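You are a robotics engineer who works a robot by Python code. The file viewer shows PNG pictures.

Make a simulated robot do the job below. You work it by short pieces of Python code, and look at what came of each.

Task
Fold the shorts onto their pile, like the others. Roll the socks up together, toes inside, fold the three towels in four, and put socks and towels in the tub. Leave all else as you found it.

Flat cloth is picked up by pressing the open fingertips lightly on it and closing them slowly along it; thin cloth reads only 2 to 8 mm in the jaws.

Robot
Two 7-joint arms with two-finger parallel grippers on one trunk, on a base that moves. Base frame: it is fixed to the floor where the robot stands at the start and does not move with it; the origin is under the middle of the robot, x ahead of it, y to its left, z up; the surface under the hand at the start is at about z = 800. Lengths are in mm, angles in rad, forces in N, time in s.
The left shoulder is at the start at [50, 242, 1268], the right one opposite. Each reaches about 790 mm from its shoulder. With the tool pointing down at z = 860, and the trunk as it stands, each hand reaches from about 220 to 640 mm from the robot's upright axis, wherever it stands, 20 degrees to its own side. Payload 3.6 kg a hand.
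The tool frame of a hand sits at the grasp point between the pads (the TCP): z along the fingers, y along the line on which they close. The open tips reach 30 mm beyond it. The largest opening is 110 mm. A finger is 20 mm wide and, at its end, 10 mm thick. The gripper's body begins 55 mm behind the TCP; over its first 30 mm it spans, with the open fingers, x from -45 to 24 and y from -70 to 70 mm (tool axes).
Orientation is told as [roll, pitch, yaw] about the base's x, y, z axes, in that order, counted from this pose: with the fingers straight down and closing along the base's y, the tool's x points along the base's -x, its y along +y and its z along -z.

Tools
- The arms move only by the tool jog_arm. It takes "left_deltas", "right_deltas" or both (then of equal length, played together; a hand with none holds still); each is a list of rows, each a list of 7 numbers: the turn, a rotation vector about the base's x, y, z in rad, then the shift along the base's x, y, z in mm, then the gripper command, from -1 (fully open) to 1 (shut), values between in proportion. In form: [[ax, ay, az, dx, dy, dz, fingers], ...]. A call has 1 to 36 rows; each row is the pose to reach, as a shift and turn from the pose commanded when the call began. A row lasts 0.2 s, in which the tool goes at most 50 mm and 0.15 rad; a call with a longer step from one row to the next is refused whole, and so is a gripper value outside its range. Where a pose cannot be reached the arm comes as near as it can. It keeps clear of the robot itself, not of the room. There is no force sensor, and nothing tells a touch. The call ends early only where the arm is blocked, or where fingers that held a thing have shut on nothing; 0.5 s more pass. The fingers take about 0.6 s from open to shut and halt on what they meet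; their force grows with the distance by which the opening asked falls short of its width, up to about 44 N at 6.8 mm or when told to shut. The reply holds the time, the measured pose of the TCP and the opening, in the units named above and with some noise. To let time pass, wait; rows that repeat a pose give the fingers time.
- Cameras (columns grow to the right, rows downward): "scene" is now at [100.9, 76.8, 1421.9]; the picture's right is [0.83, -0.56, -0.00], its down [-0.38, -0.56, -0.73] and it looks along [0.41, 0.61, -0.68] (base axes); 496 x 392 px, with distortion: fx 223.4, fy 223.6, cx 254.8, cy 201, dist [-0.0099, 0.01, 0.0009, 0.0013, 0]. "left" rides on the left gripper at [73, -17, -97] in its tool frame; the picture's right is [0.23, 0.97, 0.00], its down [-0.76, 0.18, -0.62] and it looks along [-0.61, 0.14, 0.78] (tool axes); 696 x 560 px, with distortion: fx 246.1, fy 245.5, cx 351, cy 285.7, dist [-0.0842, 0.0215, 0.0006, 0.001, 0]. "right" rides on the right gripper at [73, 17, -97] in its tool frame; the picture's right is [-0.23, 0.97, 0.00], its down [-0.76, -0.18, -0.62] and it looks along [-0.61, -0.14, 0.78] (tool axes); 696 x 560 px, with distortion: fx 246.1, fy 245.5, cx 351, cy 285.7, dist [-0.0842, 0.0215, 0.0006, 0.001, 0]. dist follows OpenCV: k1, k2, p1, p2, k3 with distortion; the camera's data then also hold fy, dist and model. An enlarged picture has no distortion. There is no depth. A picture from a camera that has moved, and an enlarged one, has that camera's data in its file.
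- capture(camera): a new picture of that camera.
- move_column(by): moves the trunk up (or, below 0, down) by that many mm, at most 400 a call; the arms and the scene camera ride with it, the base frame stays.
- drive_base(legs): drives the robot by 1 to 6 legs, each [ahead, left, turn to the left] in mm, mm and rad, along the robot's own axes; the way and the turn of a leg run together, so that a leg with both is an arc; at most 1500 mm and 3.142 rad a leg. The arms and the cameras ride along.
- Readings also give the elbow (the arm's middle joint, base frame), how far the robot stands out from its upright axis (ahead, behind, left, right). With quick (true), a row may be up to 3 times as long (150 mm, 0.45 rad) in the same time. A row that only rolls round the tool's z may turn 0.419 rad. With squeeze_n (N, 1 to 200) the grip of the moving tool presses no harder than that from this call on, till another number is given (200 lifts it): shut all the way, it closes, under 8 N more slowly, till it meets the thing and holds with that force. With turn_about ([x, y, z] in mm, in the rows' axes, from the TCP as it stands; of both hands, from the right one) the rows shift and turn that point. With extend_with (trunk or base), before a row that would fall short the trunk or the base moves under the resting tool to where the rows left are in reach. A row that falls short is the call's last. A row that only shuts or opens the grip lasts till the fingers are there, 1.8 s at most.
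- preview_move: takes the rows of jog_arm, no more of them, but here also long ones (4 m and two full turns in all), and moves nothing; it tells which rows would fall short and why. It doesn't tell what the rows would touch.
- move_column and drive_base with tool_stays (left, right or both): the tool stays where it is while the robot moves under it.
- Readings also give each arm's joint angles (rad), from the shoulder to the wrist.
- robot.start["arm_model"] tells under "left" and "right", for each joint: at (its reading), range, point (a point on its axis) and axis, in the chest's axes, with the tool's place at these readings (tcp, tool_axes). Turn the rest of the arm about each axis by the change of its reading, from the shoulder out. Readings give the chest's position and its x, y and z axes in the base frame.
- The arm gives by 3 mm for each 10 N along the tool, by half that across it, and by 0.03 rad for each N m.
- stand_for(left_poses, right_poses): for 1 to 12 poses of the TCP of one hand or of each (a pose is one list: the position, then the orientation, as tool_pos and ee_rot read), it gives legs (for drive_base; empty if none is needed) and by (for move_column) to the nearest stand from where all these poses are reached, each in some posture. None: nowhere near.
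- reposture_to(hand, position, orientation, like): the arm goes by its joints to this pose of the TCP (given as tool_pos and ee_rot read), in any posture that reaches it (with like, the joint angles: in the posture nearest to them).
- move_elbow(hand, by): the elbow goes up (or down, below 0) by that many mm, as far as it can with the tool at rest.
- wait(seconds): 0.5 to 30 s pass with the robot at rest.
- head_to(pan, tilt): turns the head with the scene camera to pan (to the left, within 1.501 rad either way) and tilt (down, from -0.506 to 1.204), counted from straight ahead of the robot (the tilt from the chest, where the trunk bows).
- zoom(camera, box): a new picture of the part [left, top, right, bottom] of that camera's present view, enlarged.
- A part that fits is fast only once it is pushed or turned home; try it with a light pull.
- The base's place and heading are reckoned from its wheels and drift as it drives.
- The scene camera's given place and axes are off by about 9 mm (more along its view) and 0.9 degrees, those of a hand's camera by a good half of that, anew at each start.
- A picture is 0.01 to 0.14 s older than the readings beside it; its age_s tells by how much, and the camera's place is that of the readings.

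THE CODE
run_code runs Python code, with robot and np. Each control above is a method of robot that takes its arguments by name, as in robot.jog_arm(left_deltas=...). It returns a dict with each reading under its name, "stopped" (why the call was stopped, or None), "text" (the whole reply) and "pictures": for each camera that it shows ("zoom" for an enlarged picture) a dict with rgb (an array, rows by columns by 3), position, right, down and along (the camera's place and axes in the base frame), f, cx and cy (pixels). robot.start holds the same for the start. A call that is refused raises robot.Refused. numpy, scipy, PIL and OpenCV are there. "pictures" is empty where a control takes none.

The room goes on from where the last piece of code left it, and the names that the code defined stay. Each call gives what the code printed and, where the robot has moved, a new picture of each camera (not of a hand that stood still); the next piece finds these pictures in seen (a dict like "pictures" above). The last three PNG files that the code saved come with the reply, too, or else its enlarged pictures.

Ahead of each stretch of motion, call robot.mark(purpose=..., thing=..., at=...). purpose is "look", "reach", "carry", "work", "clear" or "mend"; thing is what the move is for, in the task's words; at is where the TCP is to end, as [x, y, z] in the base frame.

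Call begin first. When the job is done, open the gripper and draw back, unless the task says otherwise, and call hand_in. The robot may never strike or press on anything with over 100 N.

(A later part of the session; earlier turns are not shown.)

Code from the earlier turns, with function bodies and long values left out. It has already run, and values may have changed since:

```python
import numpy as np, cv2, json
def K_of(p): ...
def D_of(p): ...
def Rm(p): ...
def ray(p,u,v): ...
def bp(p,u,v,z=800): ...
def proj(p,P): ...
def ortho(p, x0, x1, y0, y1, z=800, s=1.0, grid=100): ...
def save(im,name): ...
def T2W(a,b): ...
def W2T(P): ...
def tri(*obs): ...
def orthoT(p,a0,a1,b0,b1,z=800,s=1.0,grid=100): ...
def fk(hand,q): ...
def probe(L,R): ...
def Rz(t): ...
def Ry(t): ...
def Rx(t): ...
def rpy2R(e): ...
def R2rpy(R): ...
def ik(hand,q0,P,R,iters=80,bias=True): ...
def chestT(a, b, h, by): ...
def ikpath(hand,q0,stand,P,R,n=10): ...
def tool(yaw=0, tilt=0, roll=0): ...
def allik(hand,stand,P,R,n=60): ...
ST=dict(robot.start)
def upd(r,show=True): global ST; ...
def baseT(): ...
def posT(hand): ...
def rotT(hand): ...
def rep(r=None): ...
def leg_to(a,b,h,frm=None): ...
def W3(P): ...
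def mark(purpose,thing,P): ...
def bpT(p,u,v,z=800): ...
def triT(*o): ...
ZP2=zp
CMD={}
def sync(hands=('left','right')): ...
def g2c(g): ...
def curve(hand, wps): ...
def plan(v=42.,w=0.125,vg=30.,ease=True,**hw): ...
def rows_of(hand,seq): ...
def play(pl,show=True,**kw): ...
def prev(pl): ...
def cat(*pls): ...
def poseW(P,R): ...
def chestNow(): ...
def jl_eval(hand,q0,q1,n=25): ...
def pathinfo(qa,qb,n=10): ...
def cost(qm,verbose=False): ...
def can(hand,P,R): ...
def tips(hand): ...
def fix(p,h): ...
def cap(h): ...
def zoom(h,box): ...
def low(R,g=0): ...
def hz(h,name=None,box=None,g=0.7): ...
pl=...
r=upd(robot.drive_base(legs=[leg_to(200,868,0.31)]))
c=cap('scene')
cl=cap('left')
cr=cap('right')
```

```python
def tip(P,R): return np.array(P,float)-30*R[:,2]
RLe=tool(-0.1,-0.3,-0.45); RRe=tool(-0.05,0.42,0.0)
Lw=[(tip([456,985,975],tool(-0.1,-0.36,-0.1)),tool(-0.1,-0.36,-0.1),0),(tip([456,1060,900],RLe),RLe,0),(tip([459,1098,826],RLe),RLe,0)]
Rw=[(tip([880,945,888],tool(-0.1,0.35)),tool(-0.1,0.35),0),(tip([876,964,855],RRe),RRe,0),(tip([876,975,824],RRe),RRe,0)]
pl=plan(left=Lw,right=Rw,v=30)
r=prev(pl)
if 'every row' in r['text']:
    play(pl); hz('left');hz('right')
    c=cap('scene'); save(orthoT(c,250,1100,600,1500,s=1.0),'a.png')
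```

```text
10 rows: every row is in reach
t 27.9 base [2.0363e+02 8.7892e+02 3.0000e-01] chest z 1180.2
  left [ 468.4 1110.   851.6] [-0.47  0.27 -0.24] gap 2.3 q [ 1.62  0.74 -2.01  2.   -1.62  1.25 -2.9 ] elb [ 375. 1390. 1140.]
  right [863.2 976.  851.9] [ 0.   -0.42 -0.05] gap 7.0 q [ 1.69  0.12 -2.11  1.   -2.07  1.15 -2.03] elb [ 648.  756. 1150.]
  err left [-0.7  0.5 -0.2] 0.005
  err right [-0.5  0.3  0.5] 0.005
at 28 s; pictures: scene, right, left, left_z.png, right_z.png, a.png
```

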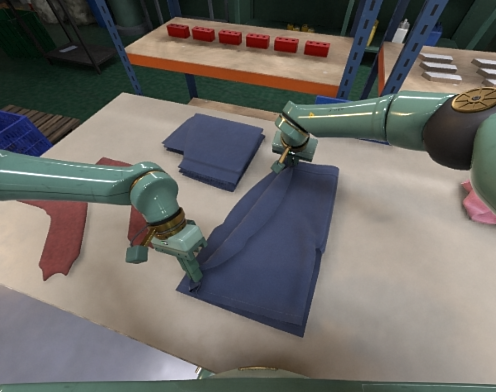

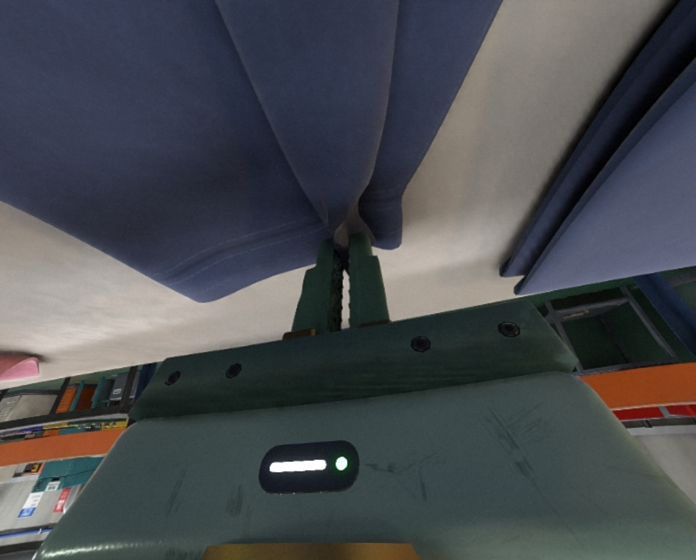

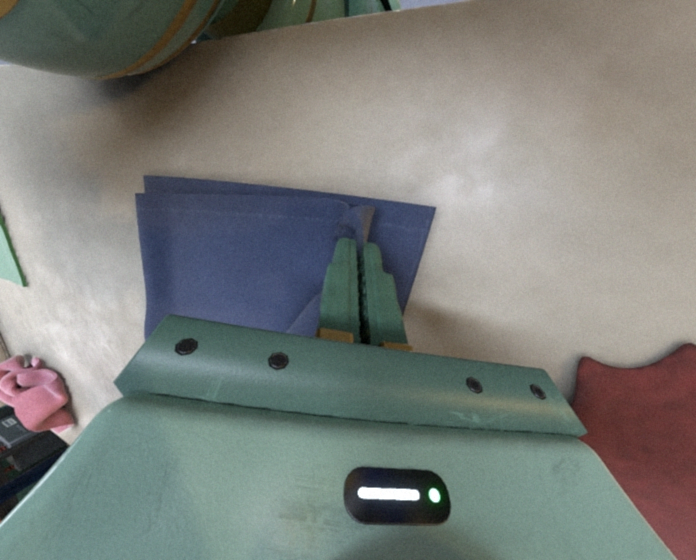

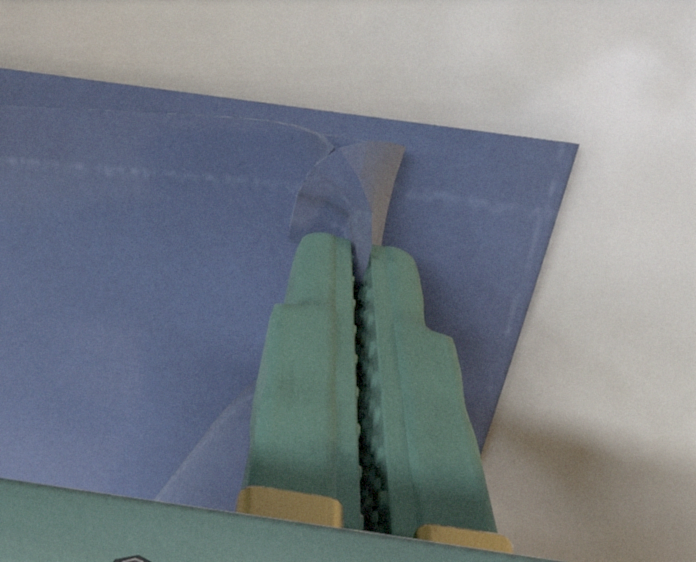

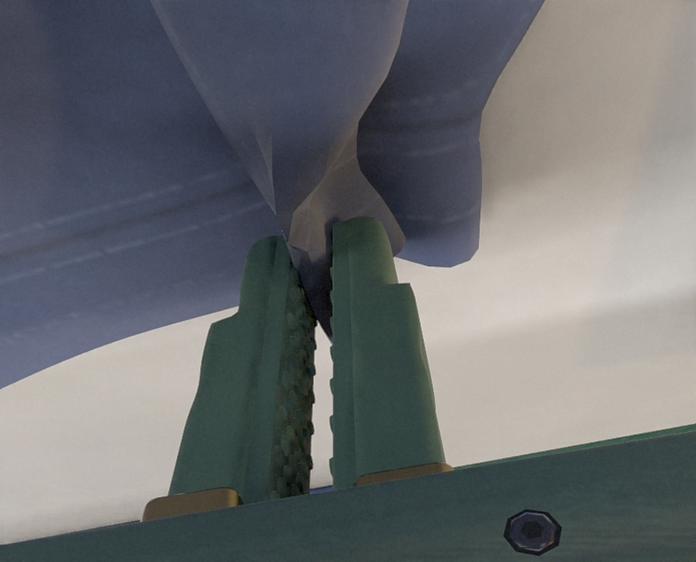

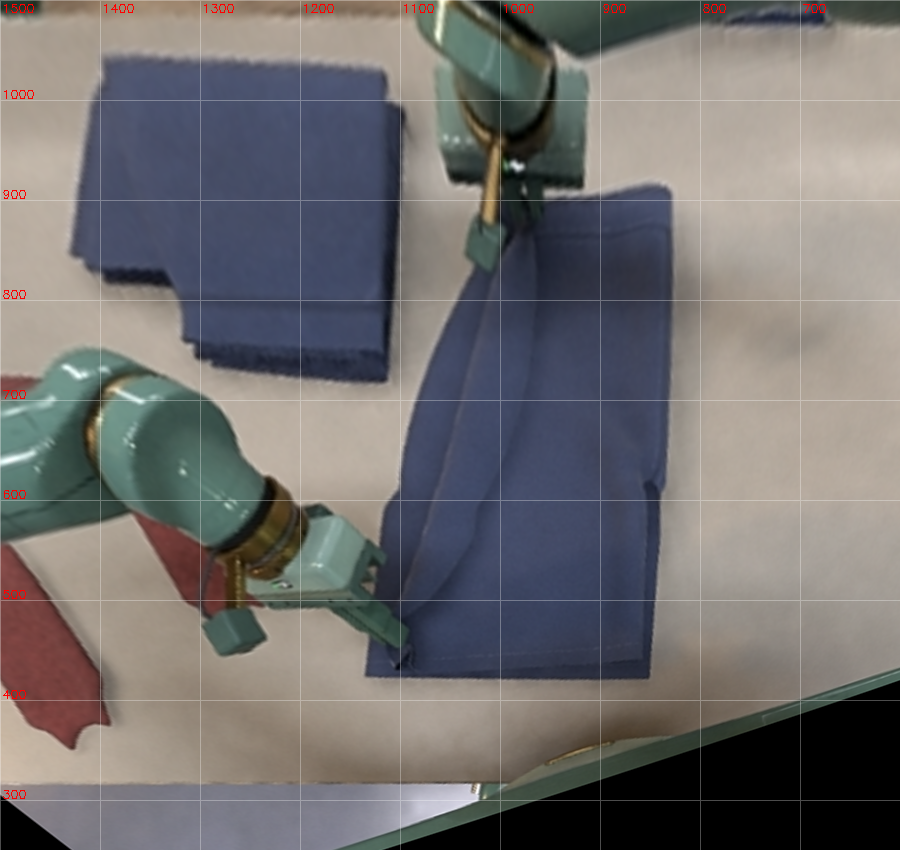

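```python
mark('clear','shorts',[470,1180,900])
PL=CMD['left'][0].copy(); PR=CMD['right'][0].copy()
pl=plan(left=[(PL+[-7,-3,-3],None,0),(PL+[-7,2,-2],None,30),(PL+[-5,50,0],None,30),(PL+[0,75,50],tool(-0.1,-0.25,-0.3),30)],
        right=[(PR+[-2,0,-3],None,0),(PR+[-2,3,-3],None,30),(PR+[-2,50,-1],tool(-0.05,0.45),30),(PR+[-15,65,55],tool(-0.05,0.45),30)],v=22,vg=12)
r=prev(pl)
if 'every row' in r['text']:
    play(pl)
    c=cap('scene'); save(orthoT(c,250,1100,600,1500,s=1.0),'a.png')
```

```text
9 rows: left hand would fall short: row 6 (row 6: joint 7 at its end (1 is at the shoulder); short by 18.0 mm and 0.017 rad; another posture of the arm reaches the last pose; with extend_with the robot looks for a place from which the rows are in reach)
at 28 s; pictures: scene
```

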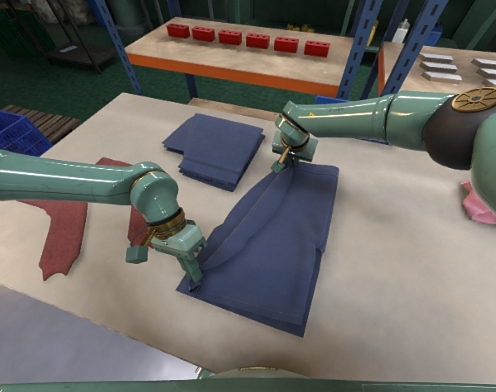

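```python
Rl=tool(-0.3,-0.2,-0.4)
pl=plan(left=[(PL+[-7,-3,-3],None,0),(PL+[-7,2,-2],tool(-0.17,-0.27,-0.45),30),(PL+[-8,50,0],Rl,30),(PL+[10,70,55],tool(-0.45,-0.1,-0.25),30)],
        right=[(PR+[-2,0,-3],None,0),(PR+[-2,3,-3],None,30),(PR+[-2,50,-1],tool(-0.05,0.45),30),(PR+[-15,60,55],tool(-0.05,0.45),30)],v=22,vg=12)
r=prev(pl)
if 'every row' in r['text']:
    play(pl)
    c=cap('scene'); save(orthoT(c,250,1100,600,1500,s=1.0),'a.png')
```

```text
10 rows: left hand would fall short: row 6, 7, 8, 9, 10 (row 6: joint 7 at its end (1 is at the shoulder); short by 20.0 mm and 0.052 rad; another posture of the arm reaches the last pose; with extend_with the robot looks for a place from which the rows are in reach)
at 28 s; pictures: scene
```

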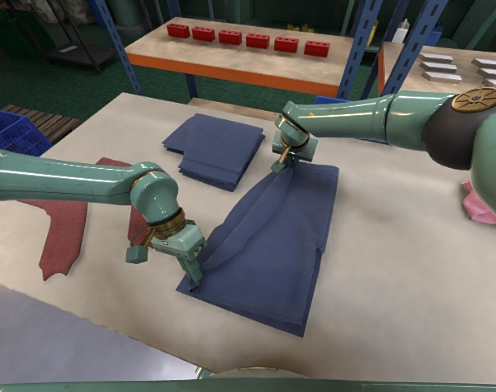

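```python
Rl=tool(0.15,-0.2,-0.4)
pl=plan(left=[(PL+[-7,-3,-3],None,0),(PL+[-7,2,-2],tool(-0.02,-0.27,-0.45),30),(PL+[-10,50,0],Rl,30),(PL+[10,70,55],tool(0.2,0,-0.25),30)],
        right=[(PR+[-2,0,-3],None,0),(PR+[-2,3,-3],None,30),(PR+[-2,50,-1],tool(-0.05,0.45),30),(PR+[-15,60,55],tool(-0.05,0.45),30)],v=22,vg=12)
r=prev(pl)
if 'every row' in r['text']:
    play(pl)
    c=cap('scene'); save(orthoT(c,250,1100,600,1500,s=1.0),'a.png')
```

```text
10 rows: every row is in reach
t 30.5 base [2.0363e+02 8.7892e+02 3.0000e-01] chest z 1179.3
  left [ 479.  1179.8  907.4] [-0.26  0.    0.2 ] gap 30.2 q [ 1.83  1.06 -2.02  2.31 -2.    1.22 -2.37] elb [ 288. 1433. 1183.]
  right [ 848.  1035.9  907. ] [ 0.01 -0.45 -0.05] gap 30.2 q [ 1.77 -0.03 -2.09  0.92 -2.03  1.26 -2.07] elb [ 635.  799. 1175.]
  err left [-0.1  0.3  0.6] 0.007
  err right [-0.8  0.3  0.6] 0.006
at 30 s; pictures: scene, right, left, a.png
```

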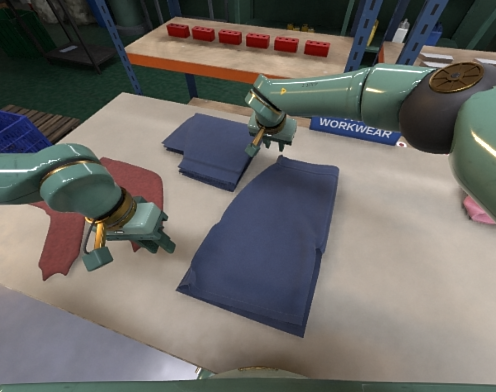

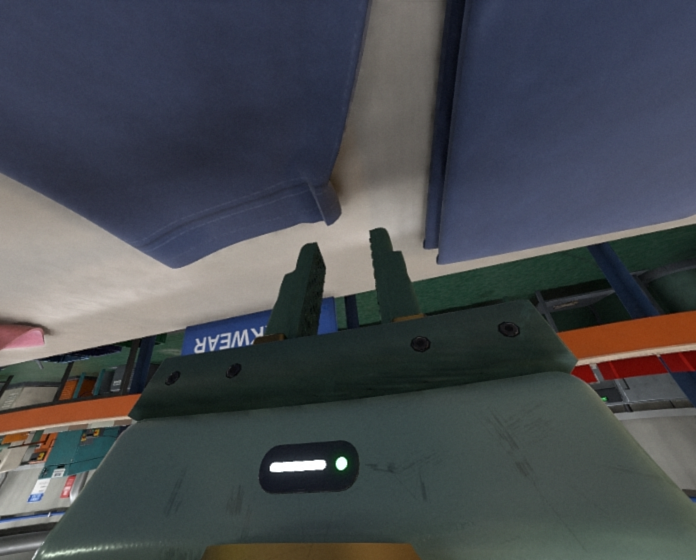

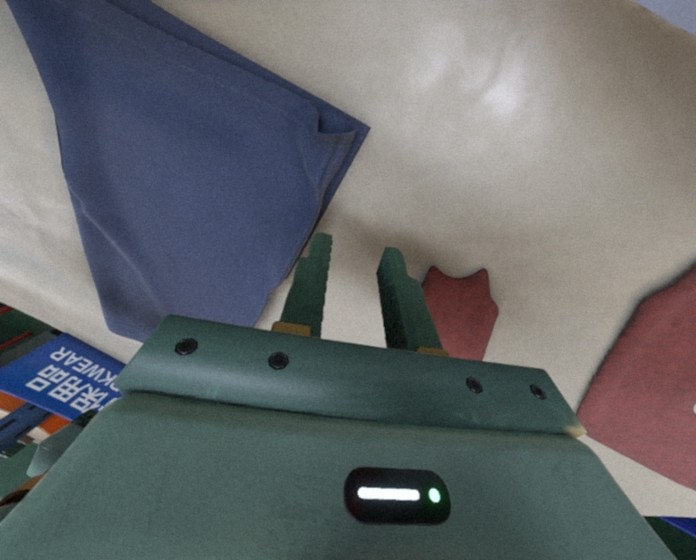

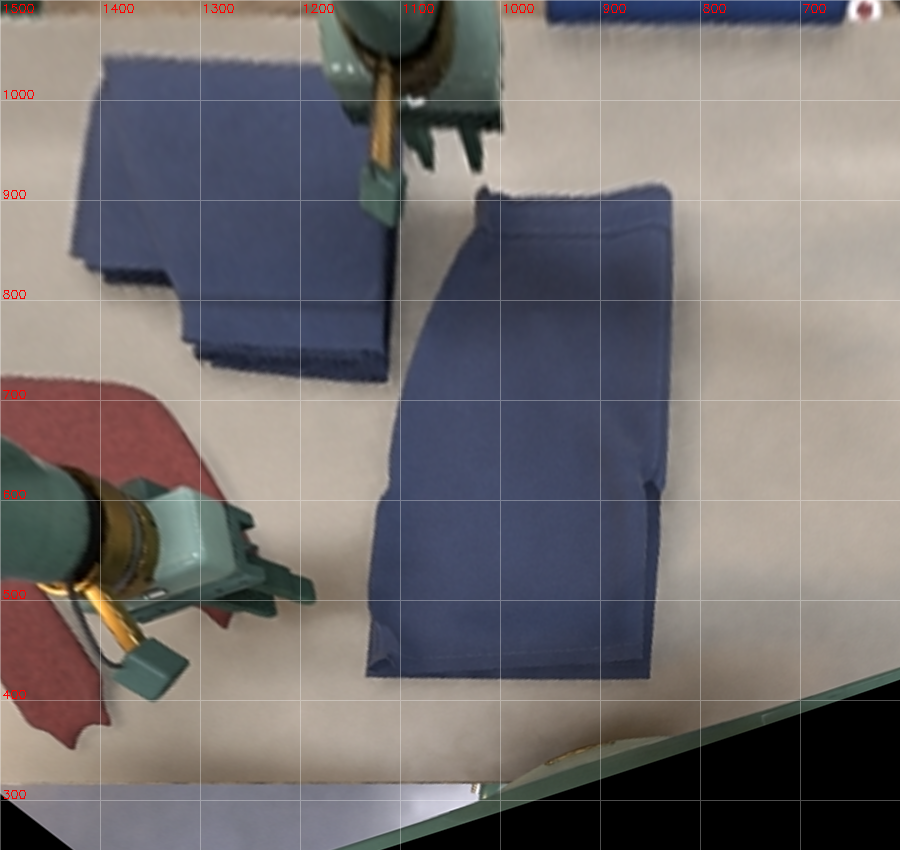

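```python
zl=hz('left',box=[260,80,400,230]); zr=hz('right',box=[120,120,480,300])
zp=zoom('scene',[150,100,290,210]); save(cv2.resize(zp['rgb'],None,fx=2,fy=2,interpolation=cv2.INTER_CUBIC),'b.png'); ZP5=zp
R5=cap('right'); S5=cap('scene')
```

```text
at 30 s; pictures: left_z.png, right_z.png, b.png
```

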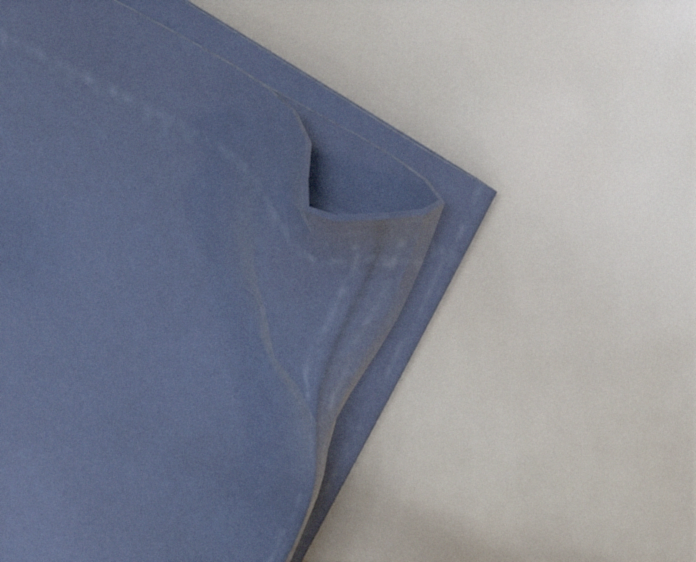

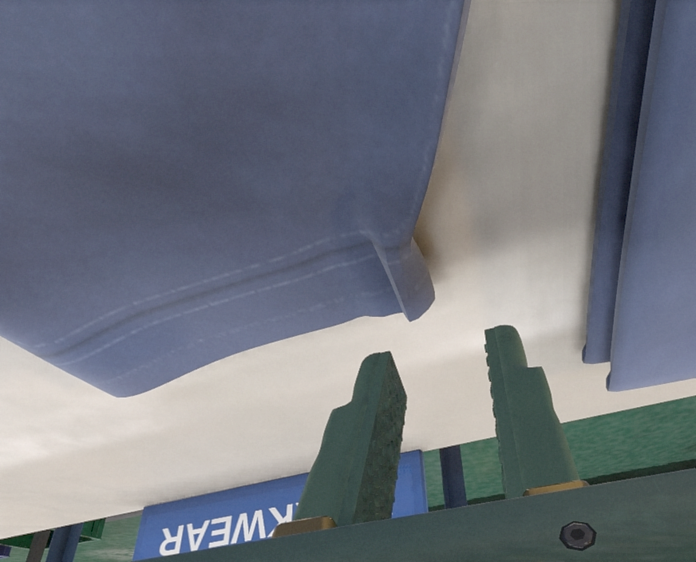

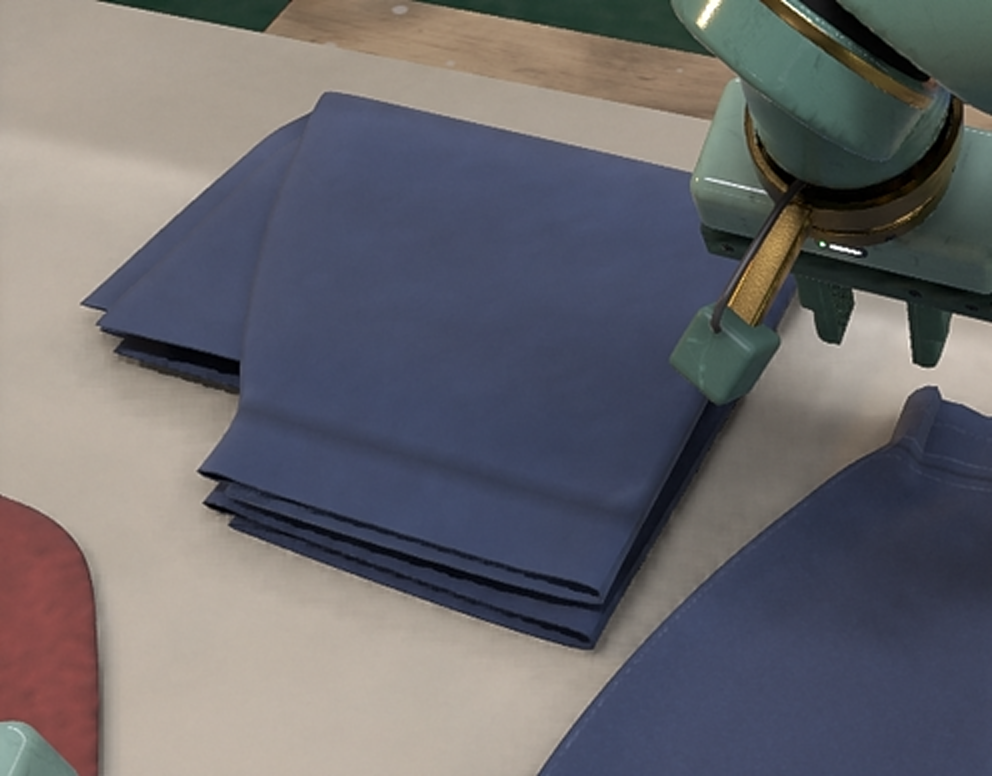

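```python
def h2(u,v): return ((u-0.5)/2,(v-0.5)/2)
for n,(u,v) in dict(NR=((458,647),(603,597)),NL=((83,456),(198,470)),FL=((403,65),(326,93)),hem=((40,265),(81,302)),botNR=((445,710),(590,650))).items():
    print(n,triT((ZP2,*h2(*u)),(ZP5,*h2(*v))))
print('FR',triT((ZP2,*h2(893,263)),(zr,609,388)), 'FRlow',triT((ZP2,*h2(903,325)),(zr,585,360)))
print('waist crease corner',triT((S5,338,167),(zr,118,395)),'waist seam',triT((ZP5,*h2(937,387)),(zr,412,321)))
print([bpT(zr,*uv,812) for uv in [(118,395),(250,347),(370,316),(412,321),(435,290),(412,240),(50,362)]])
```

```text
NR (array([ 731.2, 1110. ,  817.2]), array([0.9, 0.9]))
NL (array([ 741.3, 1301.5,  819.1]), array([2., 2.]))
FL (array([1001.1, 1368.3,  827.4]), array([1.7, 1.7]))
hem (array([ 824.3, 1411.5,  816.5]), array([2.4, 2.4]))
botNR (array([ 719.3, 1113. ,  795.3]), array([0.9, 0.9]))
FR (array([ 998. , 1108.1,  823.3]), array([5.3, 5.3])) FRlow (array([ 987.9, 1097.8,  804.6]), array([5.8, 5.8]))
waist crease corner (array([904.6, 833.7, 812.4]), array([3.3, 3.3])) waist seam (array([ 907.2, 1011.2,  811.5]), array([3.8, 3.8]))
[array([910.1, 829.3, 812. ]), array([900.3, 924.7, 812. ]), array([901.1, 992.4, 812. ]), array([ 912.3, 1010.6,  812. ]), array([ 895.7, 1028. ,  812. ]), array([ 865.2, 1027.2,  812. ]), array([873.6, 827.5, 812. ])]
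at 30 s; pictures: none, as the robot has not moved
```

```python
def top(hand,psi,t,roll=0):
    # fingers lean toward heading psi by t, camera on the upper/far side
    return tool(psi-np.pi if hand=='right' else psi+np.pi,-t,roll)
def simpath(hand,q,seq,lab=''):
    for stand,P,R in seq:
        q,ep,er,pts=ikpath(hand,q,stand,P,R,n=14)
        print(' ',hand[0],np.round(P),q.round(2),'err',round(ep,1),round(er,2),'elb',pts[3].round(),'wr',pts[5].round())
    return q
s1=(222,925,0,-90); s2=(222,1210,0,-90)
for psi,t in ((0.785,0.6),(0.785,0.75),(0.95,0.75)):
    print(psi,t)
    for h,sg,b in (('right',1,848),('left',-1,1003)):
        q=np.array(ST[h+'_joint angles'])
        simpath(h,q,[(s1,[700,b-sg*60,950],tool(-sg*1.3,0)),(s1,[865,b-sg*12,825],top(h,sg*psi,t)),(s1,[730,b,1320],top(h,sg*psi,1.0)),(s2,[945,b+280,1150],top(h,sg*0.6,1.1)),(s2,[745,b+280,875],top(h,sg*psi,0.6))])
```

```text
0.785 0.6
  r [700 788 950] [ 1.83  0.53 -1.93  1.68 -1.9   1.53 -1.18] err 0.0 0.0 elb [ 550.  552. 1216.] wr [ 700.  788. 1140.]
  r [865 836 825] [ 1.28  0.32 -1.55  0.95 -1.91  0.81 -0.41] err 0.0 0.0 elb [ 554.  615. 1068.] wr [789. 760. 982.]
  r [ 730  848 1320] [ 2.05  0.7  -1.28  1.76 -1.89  1.3   0.07] err 0.0 0.0 elb [ 503.  507. 1286.] wr [ 617.  735. 1423.]
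  r [ 945 1128 1150] [ 1.67  0.4  -1.39  1.1  -1.97  0.76 -0.05] err 0.0 0.0 elb [ 567.  875. 1188.] wr [ 805. 1032. 1236.]
  r [ 745 1128  875] [ 1.41  0.63 -1.71  1.73 -2.35  0.91  0.27] err 0.0 0.0 elb [ 529.  811. 1108.] wr [ 669. 1052. 1032.]
  l [ 700 1063  950] [ 1.75  0.54 -1.82  1.67 -1.99  1.63 -1.21] err 0.0 0.0 elb [ 551. 1305. 1198.] wr [ 700. 1063. 1140.]
  l [ 865 1015  825] [ 1.25  0.31 -1.47  0.94 -1.98  0.85 -0.42] err 0.0 0.0 elb [ 552. 1237. 1060.] wr [ 789. 1091.  982.]
  l [ 730 1003 1320] [ 2.02  0.68 -1.23  1.76 -1.94  1.34  0.06] err 0.0 0.0 elb [ 509. 1343. 1279.] wr [ 617. 1116. 1423.]
  l [ 945 1283 1150] [ 1.66  0.37 -1.36  1.08 -2.02  0.77 -0.03] err 0.0 0.0 elb [ 571. 1540. 1186.] wr [ 805. 1379. 1236.]
  l [ 745 1283  875] [ 1.4   0.59 -1.7   1.72 -2.37  0.93  0.29] err 0.0 0.0 elb [ 535. 1604. 1105.] wr [ 669. 1359. 1032.]
0.785 0.75
  r [700 788 950] [ 1.83  0.53 -1.93  1.68 -1.9   1.53 -1.18] err 0.0 0.0 elb [ 550.  552. 1216.] wr [ 700.  788. 1140.]
  r [865 836 825] [ 1.21  0.39 -1.48  1.03 -1.91  0.64 -0.38] err 0.0 0.0 elb [ 541.  595. 1051.] wr [773. 744. 964.]
  r [ 730  848 1320] [ 2.04  0.69 -1.26  1.76 -1.91  1.32  0.06] err 0.0 0.0 elb [ 505.  508. 1282.] wr [ 617.  735. 1423.]
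  r [ 945 1128 1150] [ 1.66  0.4  -1.37  1.1  -1.98  0.77 -0.06] err 0.0 0.0 elb [ 567.  875. 1186.] wr [ 805. 1032. 1236.]
  r [ 745 1128  875] [ 1.4   0.63 -1.7   1.73 -2.35  0.91  0.26] err 0.0 0.0 elb [ 529.  810. 1107.] wr [ 669. 1052. 1032.]
  l [ 700 1063  950] [ 1.75  0.54 -1.82  1.67 -1.99  1.63 -1.21] err 0.0 0.0 elb [ 551. 1305. 1198.] wr [ 700. 1063. 1140.]
  l [ 865 1015  825] [ 1.17  0.37 -1.39  1.03 -1.99  0.69 -0.39] err 0.0 0.0 elb [ 538. 1256. 1042.] wr [ 773. 1107.  964.]
  l [ 730 1003 1320] [ 2.    0.67 -1.21  1.76 -1.96  1.36  0.06] err 0.0 0.0 elb [ 512. 1342. 1276.] wr [ 617. 1116. 1423.]
  l [ 945 1283 1150] [ 1.65  0.37 -1.35  1.08 -2.03  0.78 -0.04] err 0.0 0.0 elb [ 571. 1540. 1184.] wr [ 805. 1379. 1236.]
  l [ 745 1283  875] [ 1.39  0.59 -1.69  1.72 -2.38  0.94  0.28] err 0.0 0.0 elb [ 534. 1605. 1103.] wr [ 669. 1359. 1032.]
0.95 0.75
  r [700 788 950] [ 1.83  0.53 -1.93  1.68 -1.9   1.53 -1.18] err 0.0 0.0 elb [ 550.  552. 1216.] wr [ 700.  788. 1140.]
  r [865 836 825] [ 1.2   0.35 -1.42  0.91 -1.66  0.74 -0.83] err 0.0 0.0 elb [ 543.  605. 1050.] wr [790. 731. 964.]
  r [ 730  848 1320] [ 2.01  0.7  -1.25  1.69 -1.71  1.27 -0.18] err 0.0 0.0 elb [ 506.  506. 1276.] wr [ 637.  718. 1423.]
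  r [ 945 1128 1150] [ 1.67  0.41 -1.39  1.1  -1.96  0.75 -0.05] err 0.0 0.0 elb [ 567.  875. 1189.] wr [ 805. 1032. 1236.]
  r [ 745 1128  875] [ 1.41  0.64 -1.71  1.68 -2.14  0.85 -0.02] err 0.0 0.0 elb [ 528.  809. 1110.] wr [ 683. 1041. 1032.]
  l [ 700 1063  950] [ 1.75  0.54 -1.82  1.67 -1.99  1.63 -1.21] err 0.0 0.0 elb [ 551. 1305. 1198.] wr [ 700. 1063. 1140.]
  l [ 865 1015  825] [ 1.17  0.34 -1.35  0.91 -1.74  0.77 -0.83] err 0.0 0.0 elb [ 541. 1247. 1043.] wr [ 790. 1120.  964.]
  l [ 730 1003 1320] [ 1.97  0.68 -1.2   1.69 -1.77  1.31 -0.17] err 0.0 0.0 elb [ 512. 1345. 1270.] wr [ 637. 1133. 1423.]
  l [ 945 1283 1150] [ 1.66  0.37 -1.37  1.08 -2.02  0.77 -0.03] err 0.0 0.0 elb [ 571. 1540. 1186.] wr [ 805. 1379. 1236.]
  l [ 745 1283  875] [ 1.4   0.6  -1.69  1.67 -2.17  0.87  0.  ] err 0.0 0.0 elb [ 534. 1607. 1106.] wr [ 683. 1370. 1032.]
at 30 s; pictures: none, as the robot has not moved
```

```python
mark('reach','shorts',[875,925,830])
r=upd(robot.drive_base(legs=[leg_to(218,925,0.0)])); sync()
psi,t=1.05,0.5
RRg=top('right',psi,t); RLg=top('left',-psi,t)
pl=plan(right=[([830,815,935],tool(-1.3,-0.05),60),([868,835,885],RRg,60)],left=[([740,1100,950],tool(1.2,-0.1),60),([868,1020,885],RLg,60)],w=0.135)
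r=prev(pl)
if 'every row' in r['text']:
    play(pl)
    cl=cap('left'); cr=cap('right')
    save(orthoT(cl,750,1000,780,1130,z=808,s=2.5,grid=50),'a.png');save(orthoT(cr,750,1000,750,1100,z=808,s=2.5,grid=50),'b.png')
```

```text
t 32.1 base [217.24 923.28  -0.  ] chest z 1179.1
  left [ 572.2 1126.5  906.7] [-0.25 -0.   -0.11] gap 30.2 q [ 1.83  1.06 -2.02  2.31 -2.    1.22 -2.37] elb [ 469. 1426. 1182.]
  right [879.3 875.6 906.7] [ 0.   -0.45 -0.36] gap 30.2 q [ 1.77 -0.03 -2.09  0.92 -2.03  1.26 -2.07] elb [ 603.  717. 1175.]
19 rows: every row is in reach
t 37.0 base [217.24 923.28  -0.  ] chest z 1179.2
  left [ 867.4 1019.7  884.8] [0.   0.5  2.09] gap 60.0 q [ 1.49  0.38 -1.56  1.06 -1.81  1.09 -0.74] elb [ 585. 1256. 1107.]
  right [867.4 835.3 885.3] [-0.    0.5  -2.09] gap 61.2 q [ 1.53  0.37 -1.64  1.05 -1.72  1.04 -0.73] elb [ 587.  598. 1116.]
  err right [-0.6  0.3  0.3] 0.002
  err left [-0.6 -0.3 -0.2] 0.002
at 37 s; pictures: scene, right, left, a.png, b.png
```

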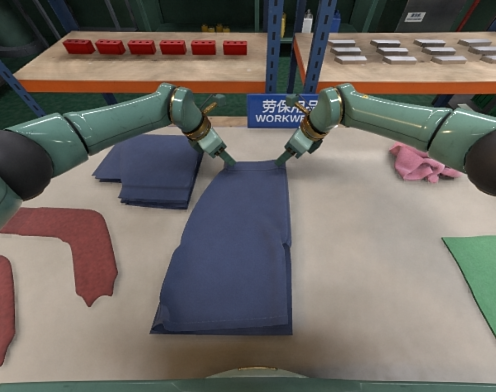

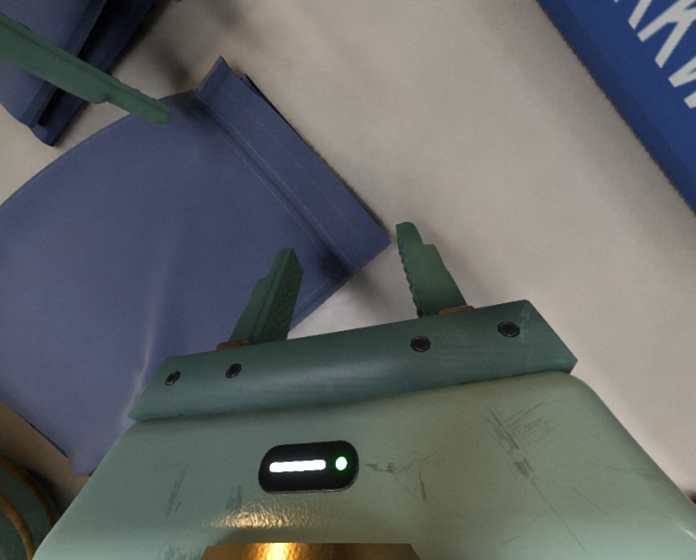

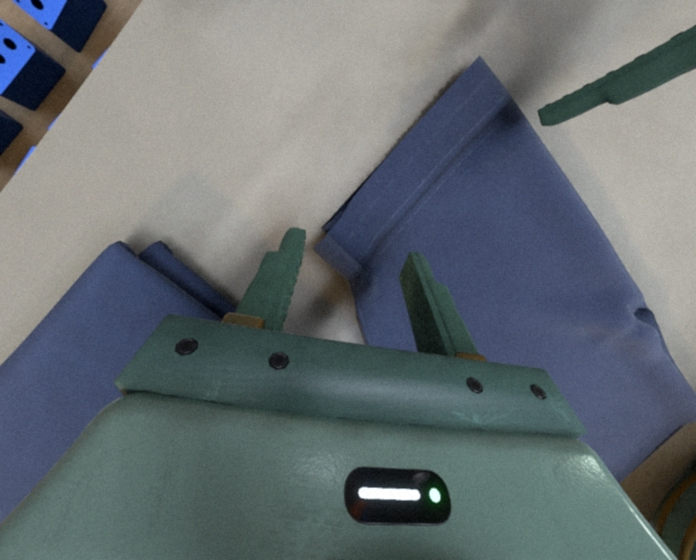

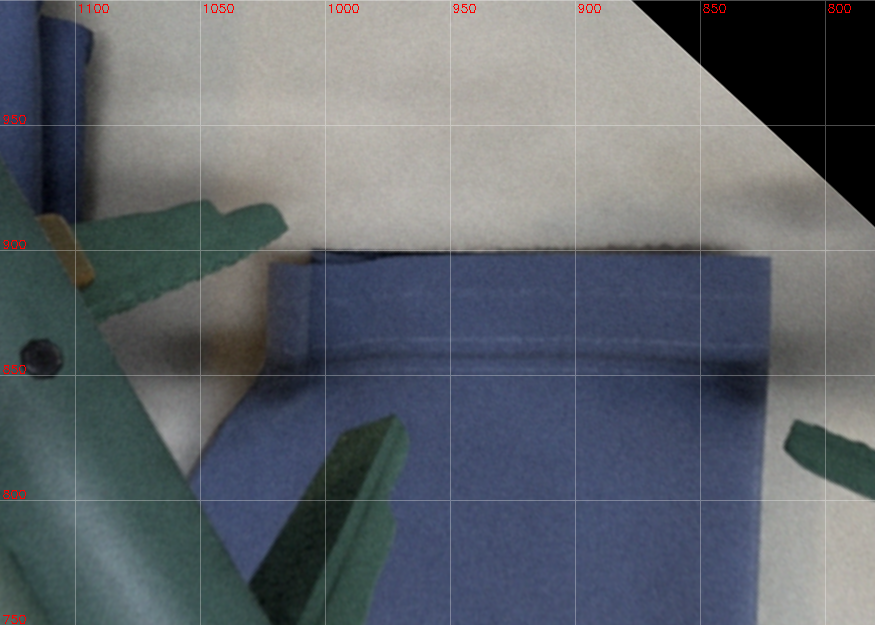

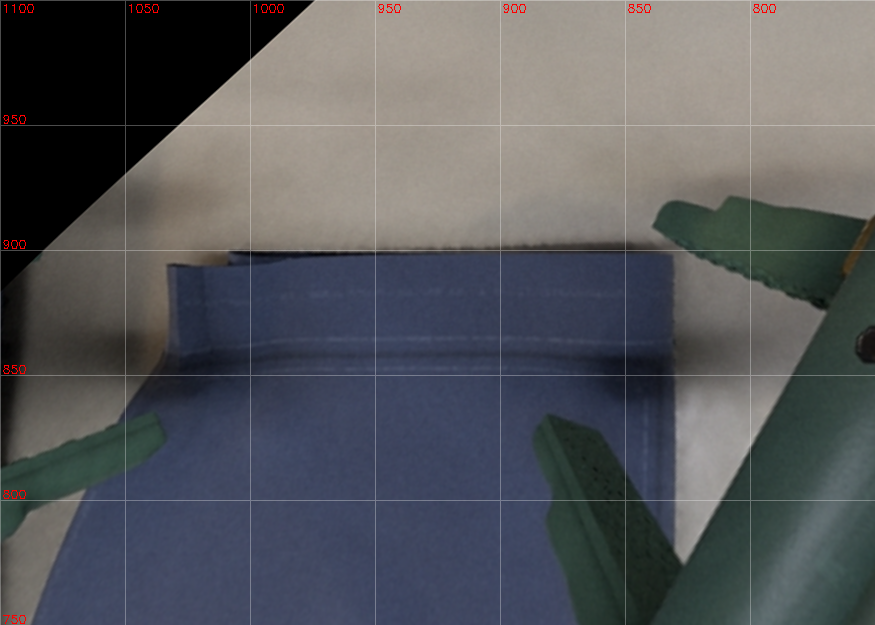

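```python
def tcp_for(C,R):
    # TCP such that the lowest edge of the fingertips (mid-plane) is at C
    x=10 if R[2,0]<-0.03 else (-10 if R[2,0]>0.03 else 0)
    return np.array(C,float)-R@np.array([x,0,30.])
RRg=top('right',psi,t,-0.1); RLg=top('left',-psi,t,0.1)
uR=np.array([0.867,-0.498,0]); uL=np.array([0.867,0.498,0])
ER=np.array([899,842,800.5]); EL=np.array([899,1002,800.5])
mark('reach','shorts',tcp_for(ER-16*uR,RRg))
pl=plan(right=[(tcp_for(ER-16*uR+[0,0,25],RRg),RRg,56),(tcp_for(ER-16*uR,RRg),RRg,56)],left=[(tcp_for(EL-16*uL+[0,0,25],RLg),RLg,56),(tcp_for(EL-16*uL,RLg),RLg,56)],v=18)
r=prev(pl)
if 'every row' in r['text']:
    play(pl); hz('left'); hz('right')
```

```text
5 rows: every row is in reach
t 38.4 base [217.24 923.28  -0.  ] chest z 1180.0
  left [884.3 999.7 837.1] [0.11 0.5  2.14] gap 56.8 q [ 1.4   0.13 -1.5   0.55 -1.65  1.15 -1.09] elb [ 590. 1179. 1080.]
  right [883.4 843.3 836.1] [-0.11  0.5  -2.15] gap 55.1 q [ 1.42  0.14 -1.57  0.55 -1.56  1.14 -1.1 ] elb [ 590.  668. 1083.]
  err right [-1.7 -0.2  4.6] 0.004
  err left [-0.7 -0.7  5.6] 0.008
at 38 s; pictures: scene, right, left, left_z.png, right_z.png
```

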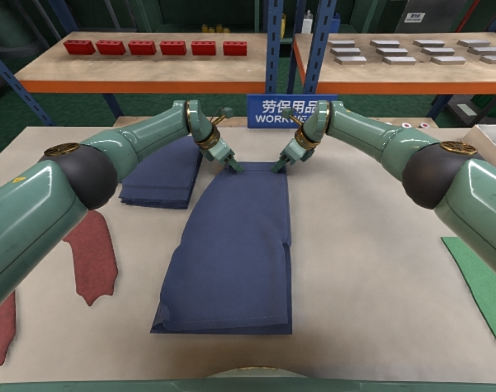

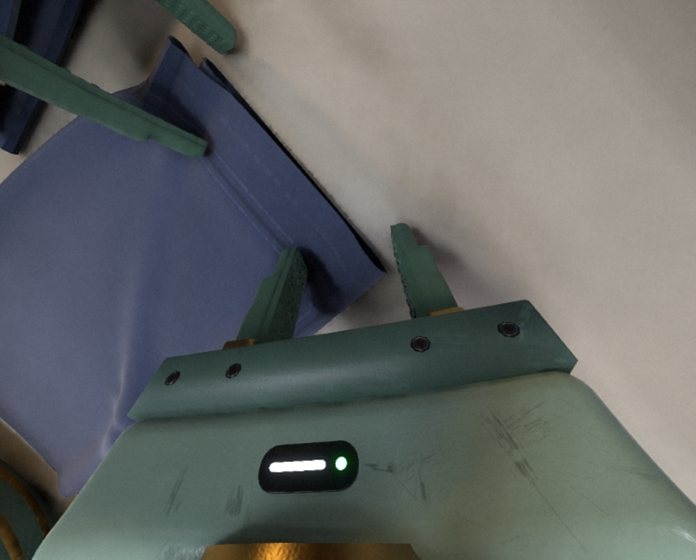

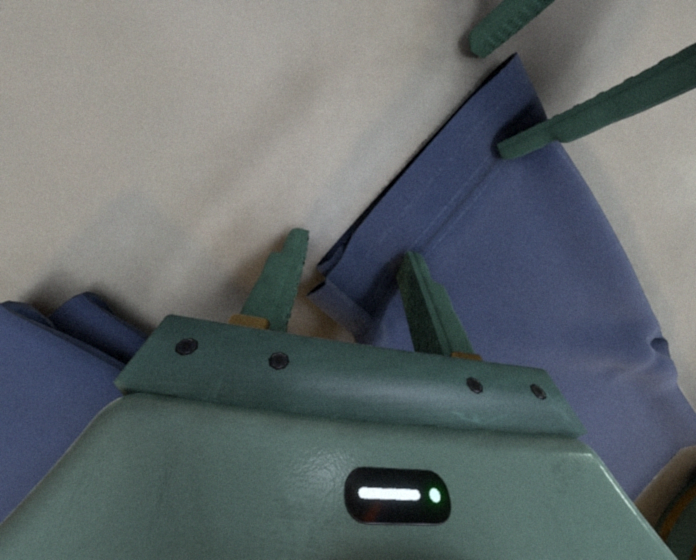

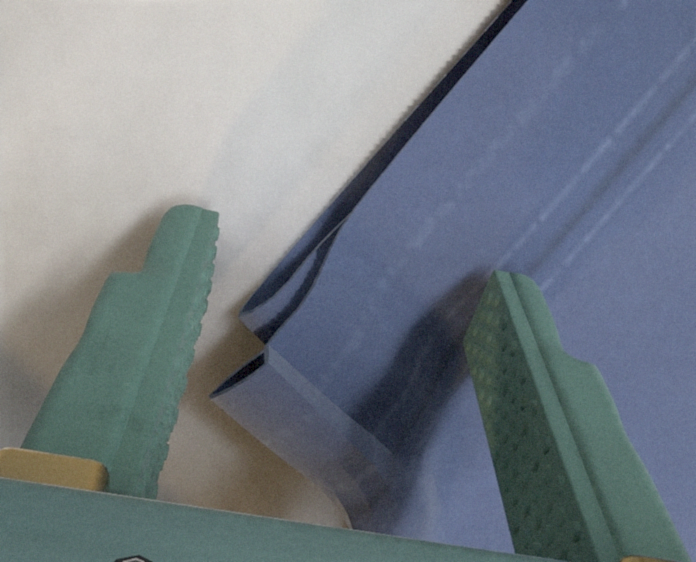

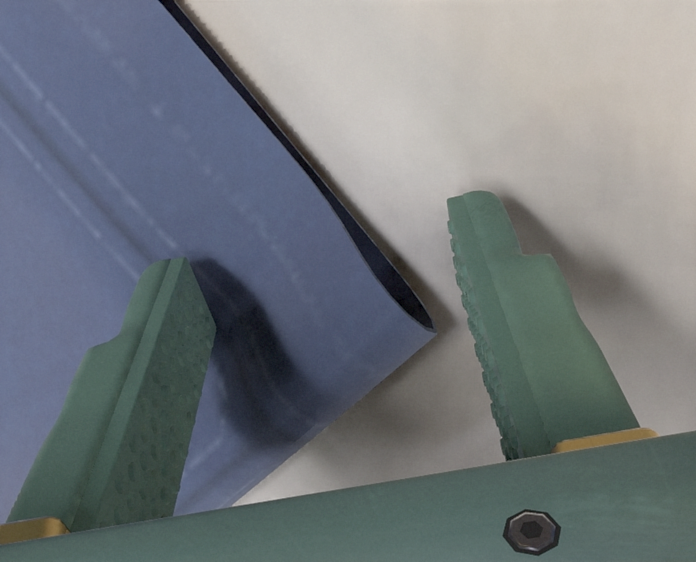

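```python
mark('reach','shorts',tcp_for(ER-30*uR,RRg))
pl=plan(right=[(tcp_for(ER-31*uR+[0,0,0.5],RRg),RRg,0)],left=[(tcp_for(EL-31*uL+[0,0,1],RLg),RLg,0)],vg=7,ease=False)
pl=cat(pl,{h:[pl[h][-1]] for h in pl})
play(pl); hz('left'); hz('right');
```

```text
t 40.6 base [217.33 923.25  -0.  ] chest z 1179.1
  left [872.6 991.4 838. ] [0.12 0.51 2.15] gap 6.4 q [ 1.4   0.2  -1.51  0.72 -1.68  1.11 -0.96] elb [ 588. 1199. 1078.]
  right [871.7 852.6 837.7] [-0.11  0.5  -2.14] gap 6.4 q [ 1.43  0.21 -1.59  0.73 -1.6   1.09 -0.96] elb [ 589.  648. 1084.]
  err right [-0.3  1.6  5.7] 0.005
  err left [ 0.6 -1.6  5.5] 0.011
at 41 s; pictures: scene, right, left, left_z.png, right_z.png
```

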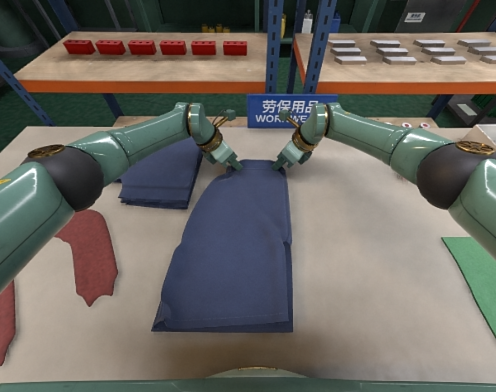

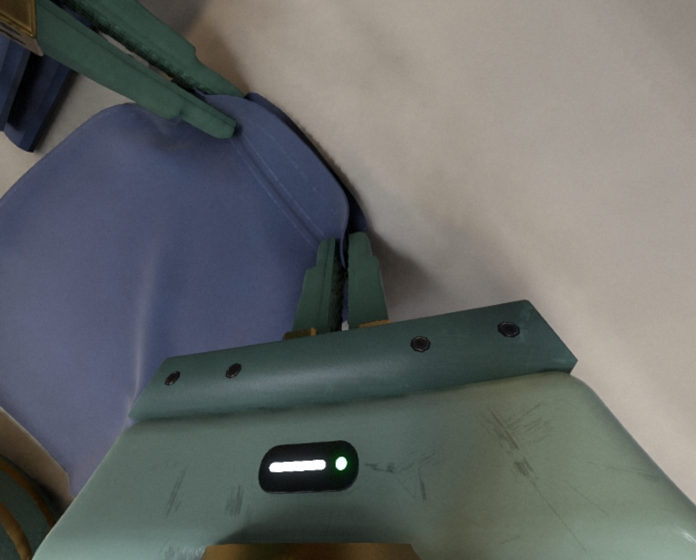

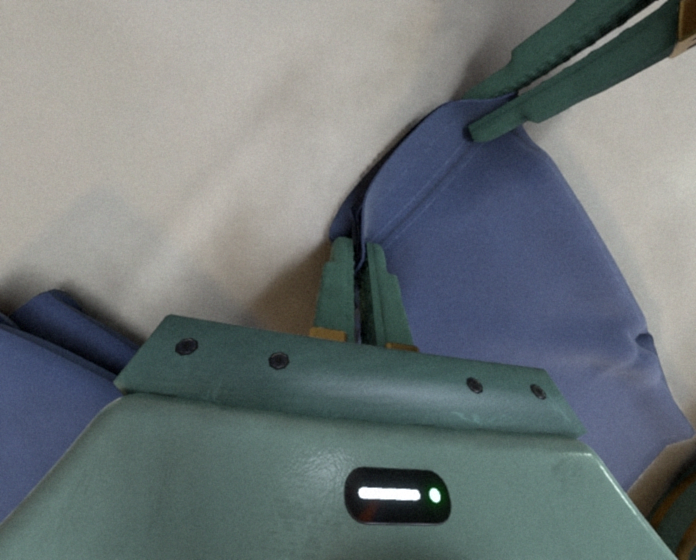

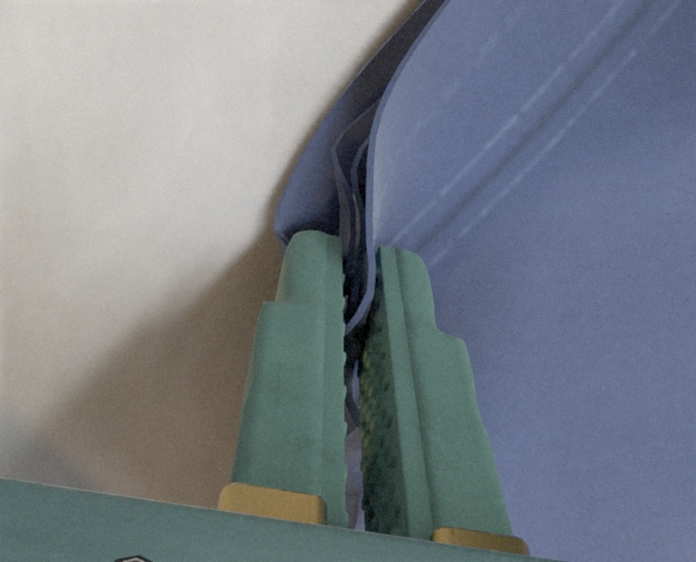

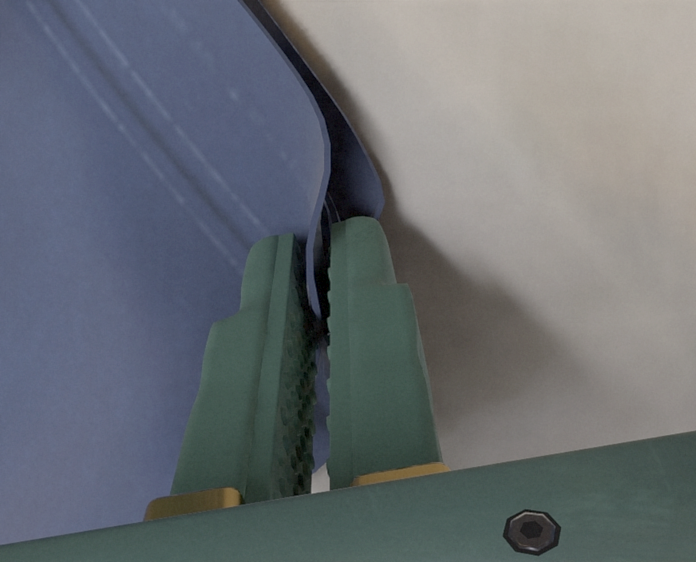

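```python
mark('carry','shorts',[760,925,1310])
PL=CMD['left'][0].copy(); PR=CMD['right'][0].copy(); print(PL,PR)
RR1=top('right',1.0,0.6); RL1=top('left',-1.0,0.6)
pl=plan(right=[(PR+[-15,-1,50],RRg,0),(PR+[-60,-2,170],RR1,0)],left=[(PL+[-15,1,50],RLg,0),(PL+[-60,2,170],RL1,0)],v=35)
r=prev(pl)
if 'every row' in r['text']:
    play(pl); hz('left',box=[200,20,600,340]); hz('right',box=[120,20,520,340])
```

```text
[872.02822302 992.97153815 832.46625321] [872.02822302 851.02846185 831.96625321]
7 rows: every row is in reach
t 42.5 base [217.24 923.28  -0.  ] chest z 1179.1
  left [ 812.4  993.7 1001.5] [0.01 0.6  2.14] gap 4.6 q [ 1.68  0.56 -1.56  1.55 -1.9   1.12 -0.32] elb [ 572. 1308. 1164.]
  right [ 811.3  850.9 1001.8] [-0.01  0.6  -2.14] gap 5.5 q [ 1.72  0.58 -1.61  1.56 -1.84  1.08 -0.32] elb [ 569.  537. 1173.]
  err right [-0.7  1.8 -0.2] 0.009
  err left [ 0.4 -1.3 -1. ] 0.007
at 43 s; pictures: scene, right, left, left_z.png, right_z.png
```

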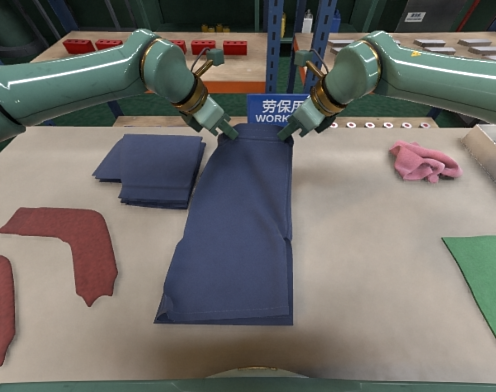

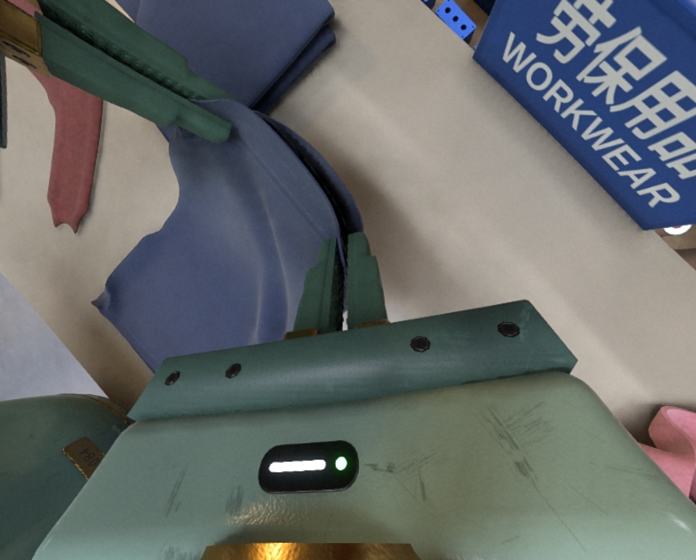

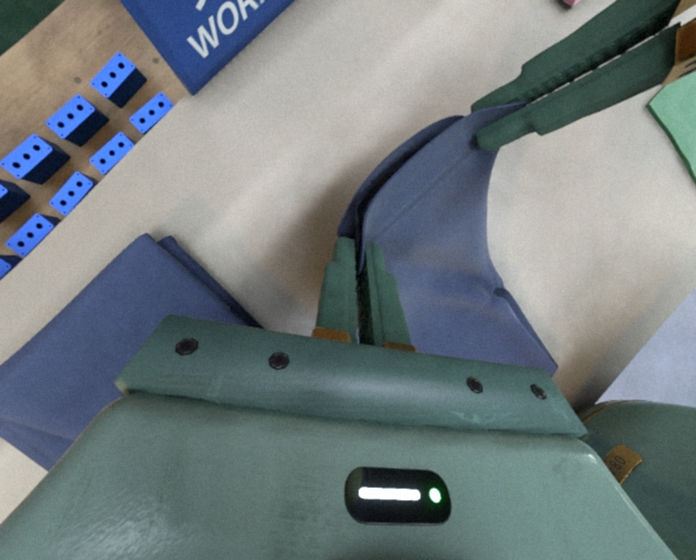

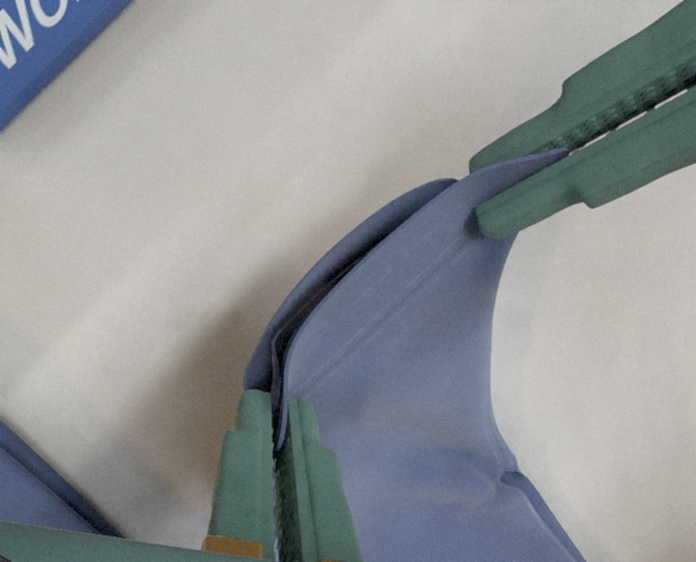

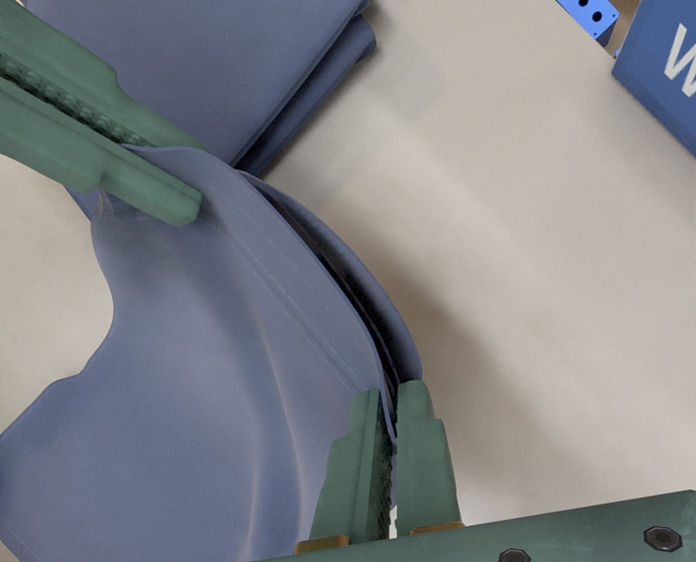

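```python
def edgeR(hand,psi,t,phi): return Ry(-phi)@top(hand,psi if hand=='right' else -psi,t)
def both(a,z,bc,half,psi,t,phi,g=0):
    RR_=edgeR('right',psi,t,phi); RL_=edgeR('left',psi,t,phi)
    return (tip([a,bc-half,z],RR_),RR_,g),(tip([a,bc+half,z],RL_),RL_,g)
def plan2(ws,**k): return plan(right=[w[0] for w in ws],left=[w[1] for w in ws],**k)
for h in ('left','right'): print(CMD[h][0]+30*CMD[h][1][:,2])
mark('carry','shorts',[690,925,1325])
pl=plan2([both(750,1130,922,59,1.25,0.55,0.1),both(700,1305,922,60,1.4,0.55,0.3)],v=40)
r=prev(pl)
if 'every row' in r['text']:
    play(pl)
```

```text
[821.18055193 980.71763041 977.70618476]
[821.18055193 863.28236959 977.20618476]
10 rows: every row is in reach
t 45.5 base [217.24 923.28  -0.  ] chest z 1179.1
  left [ 690.4  995.8 1327.4] [-0.35  0.58  1.55] gap 4.6 q [ 2.3   0.6  -1.35  1.63 -1.65  1.67 -0.79] elb [ 519. 1320. 1331.]
  right [ 689.2  848.7 1328.8] [ 0.36  0.58 -1.55] gap 5.5 q [ 2.34  0.62 -1.39  1.63 -1.61  1.65 -0.8 ] elb [ 510.  525. 1336.]
  err right [-0.7  2.1  0.2] 0.003
  err left [ 0.5 -1.6 -1.2] 0.011
at 46 s; pictures: scene, right, left
```

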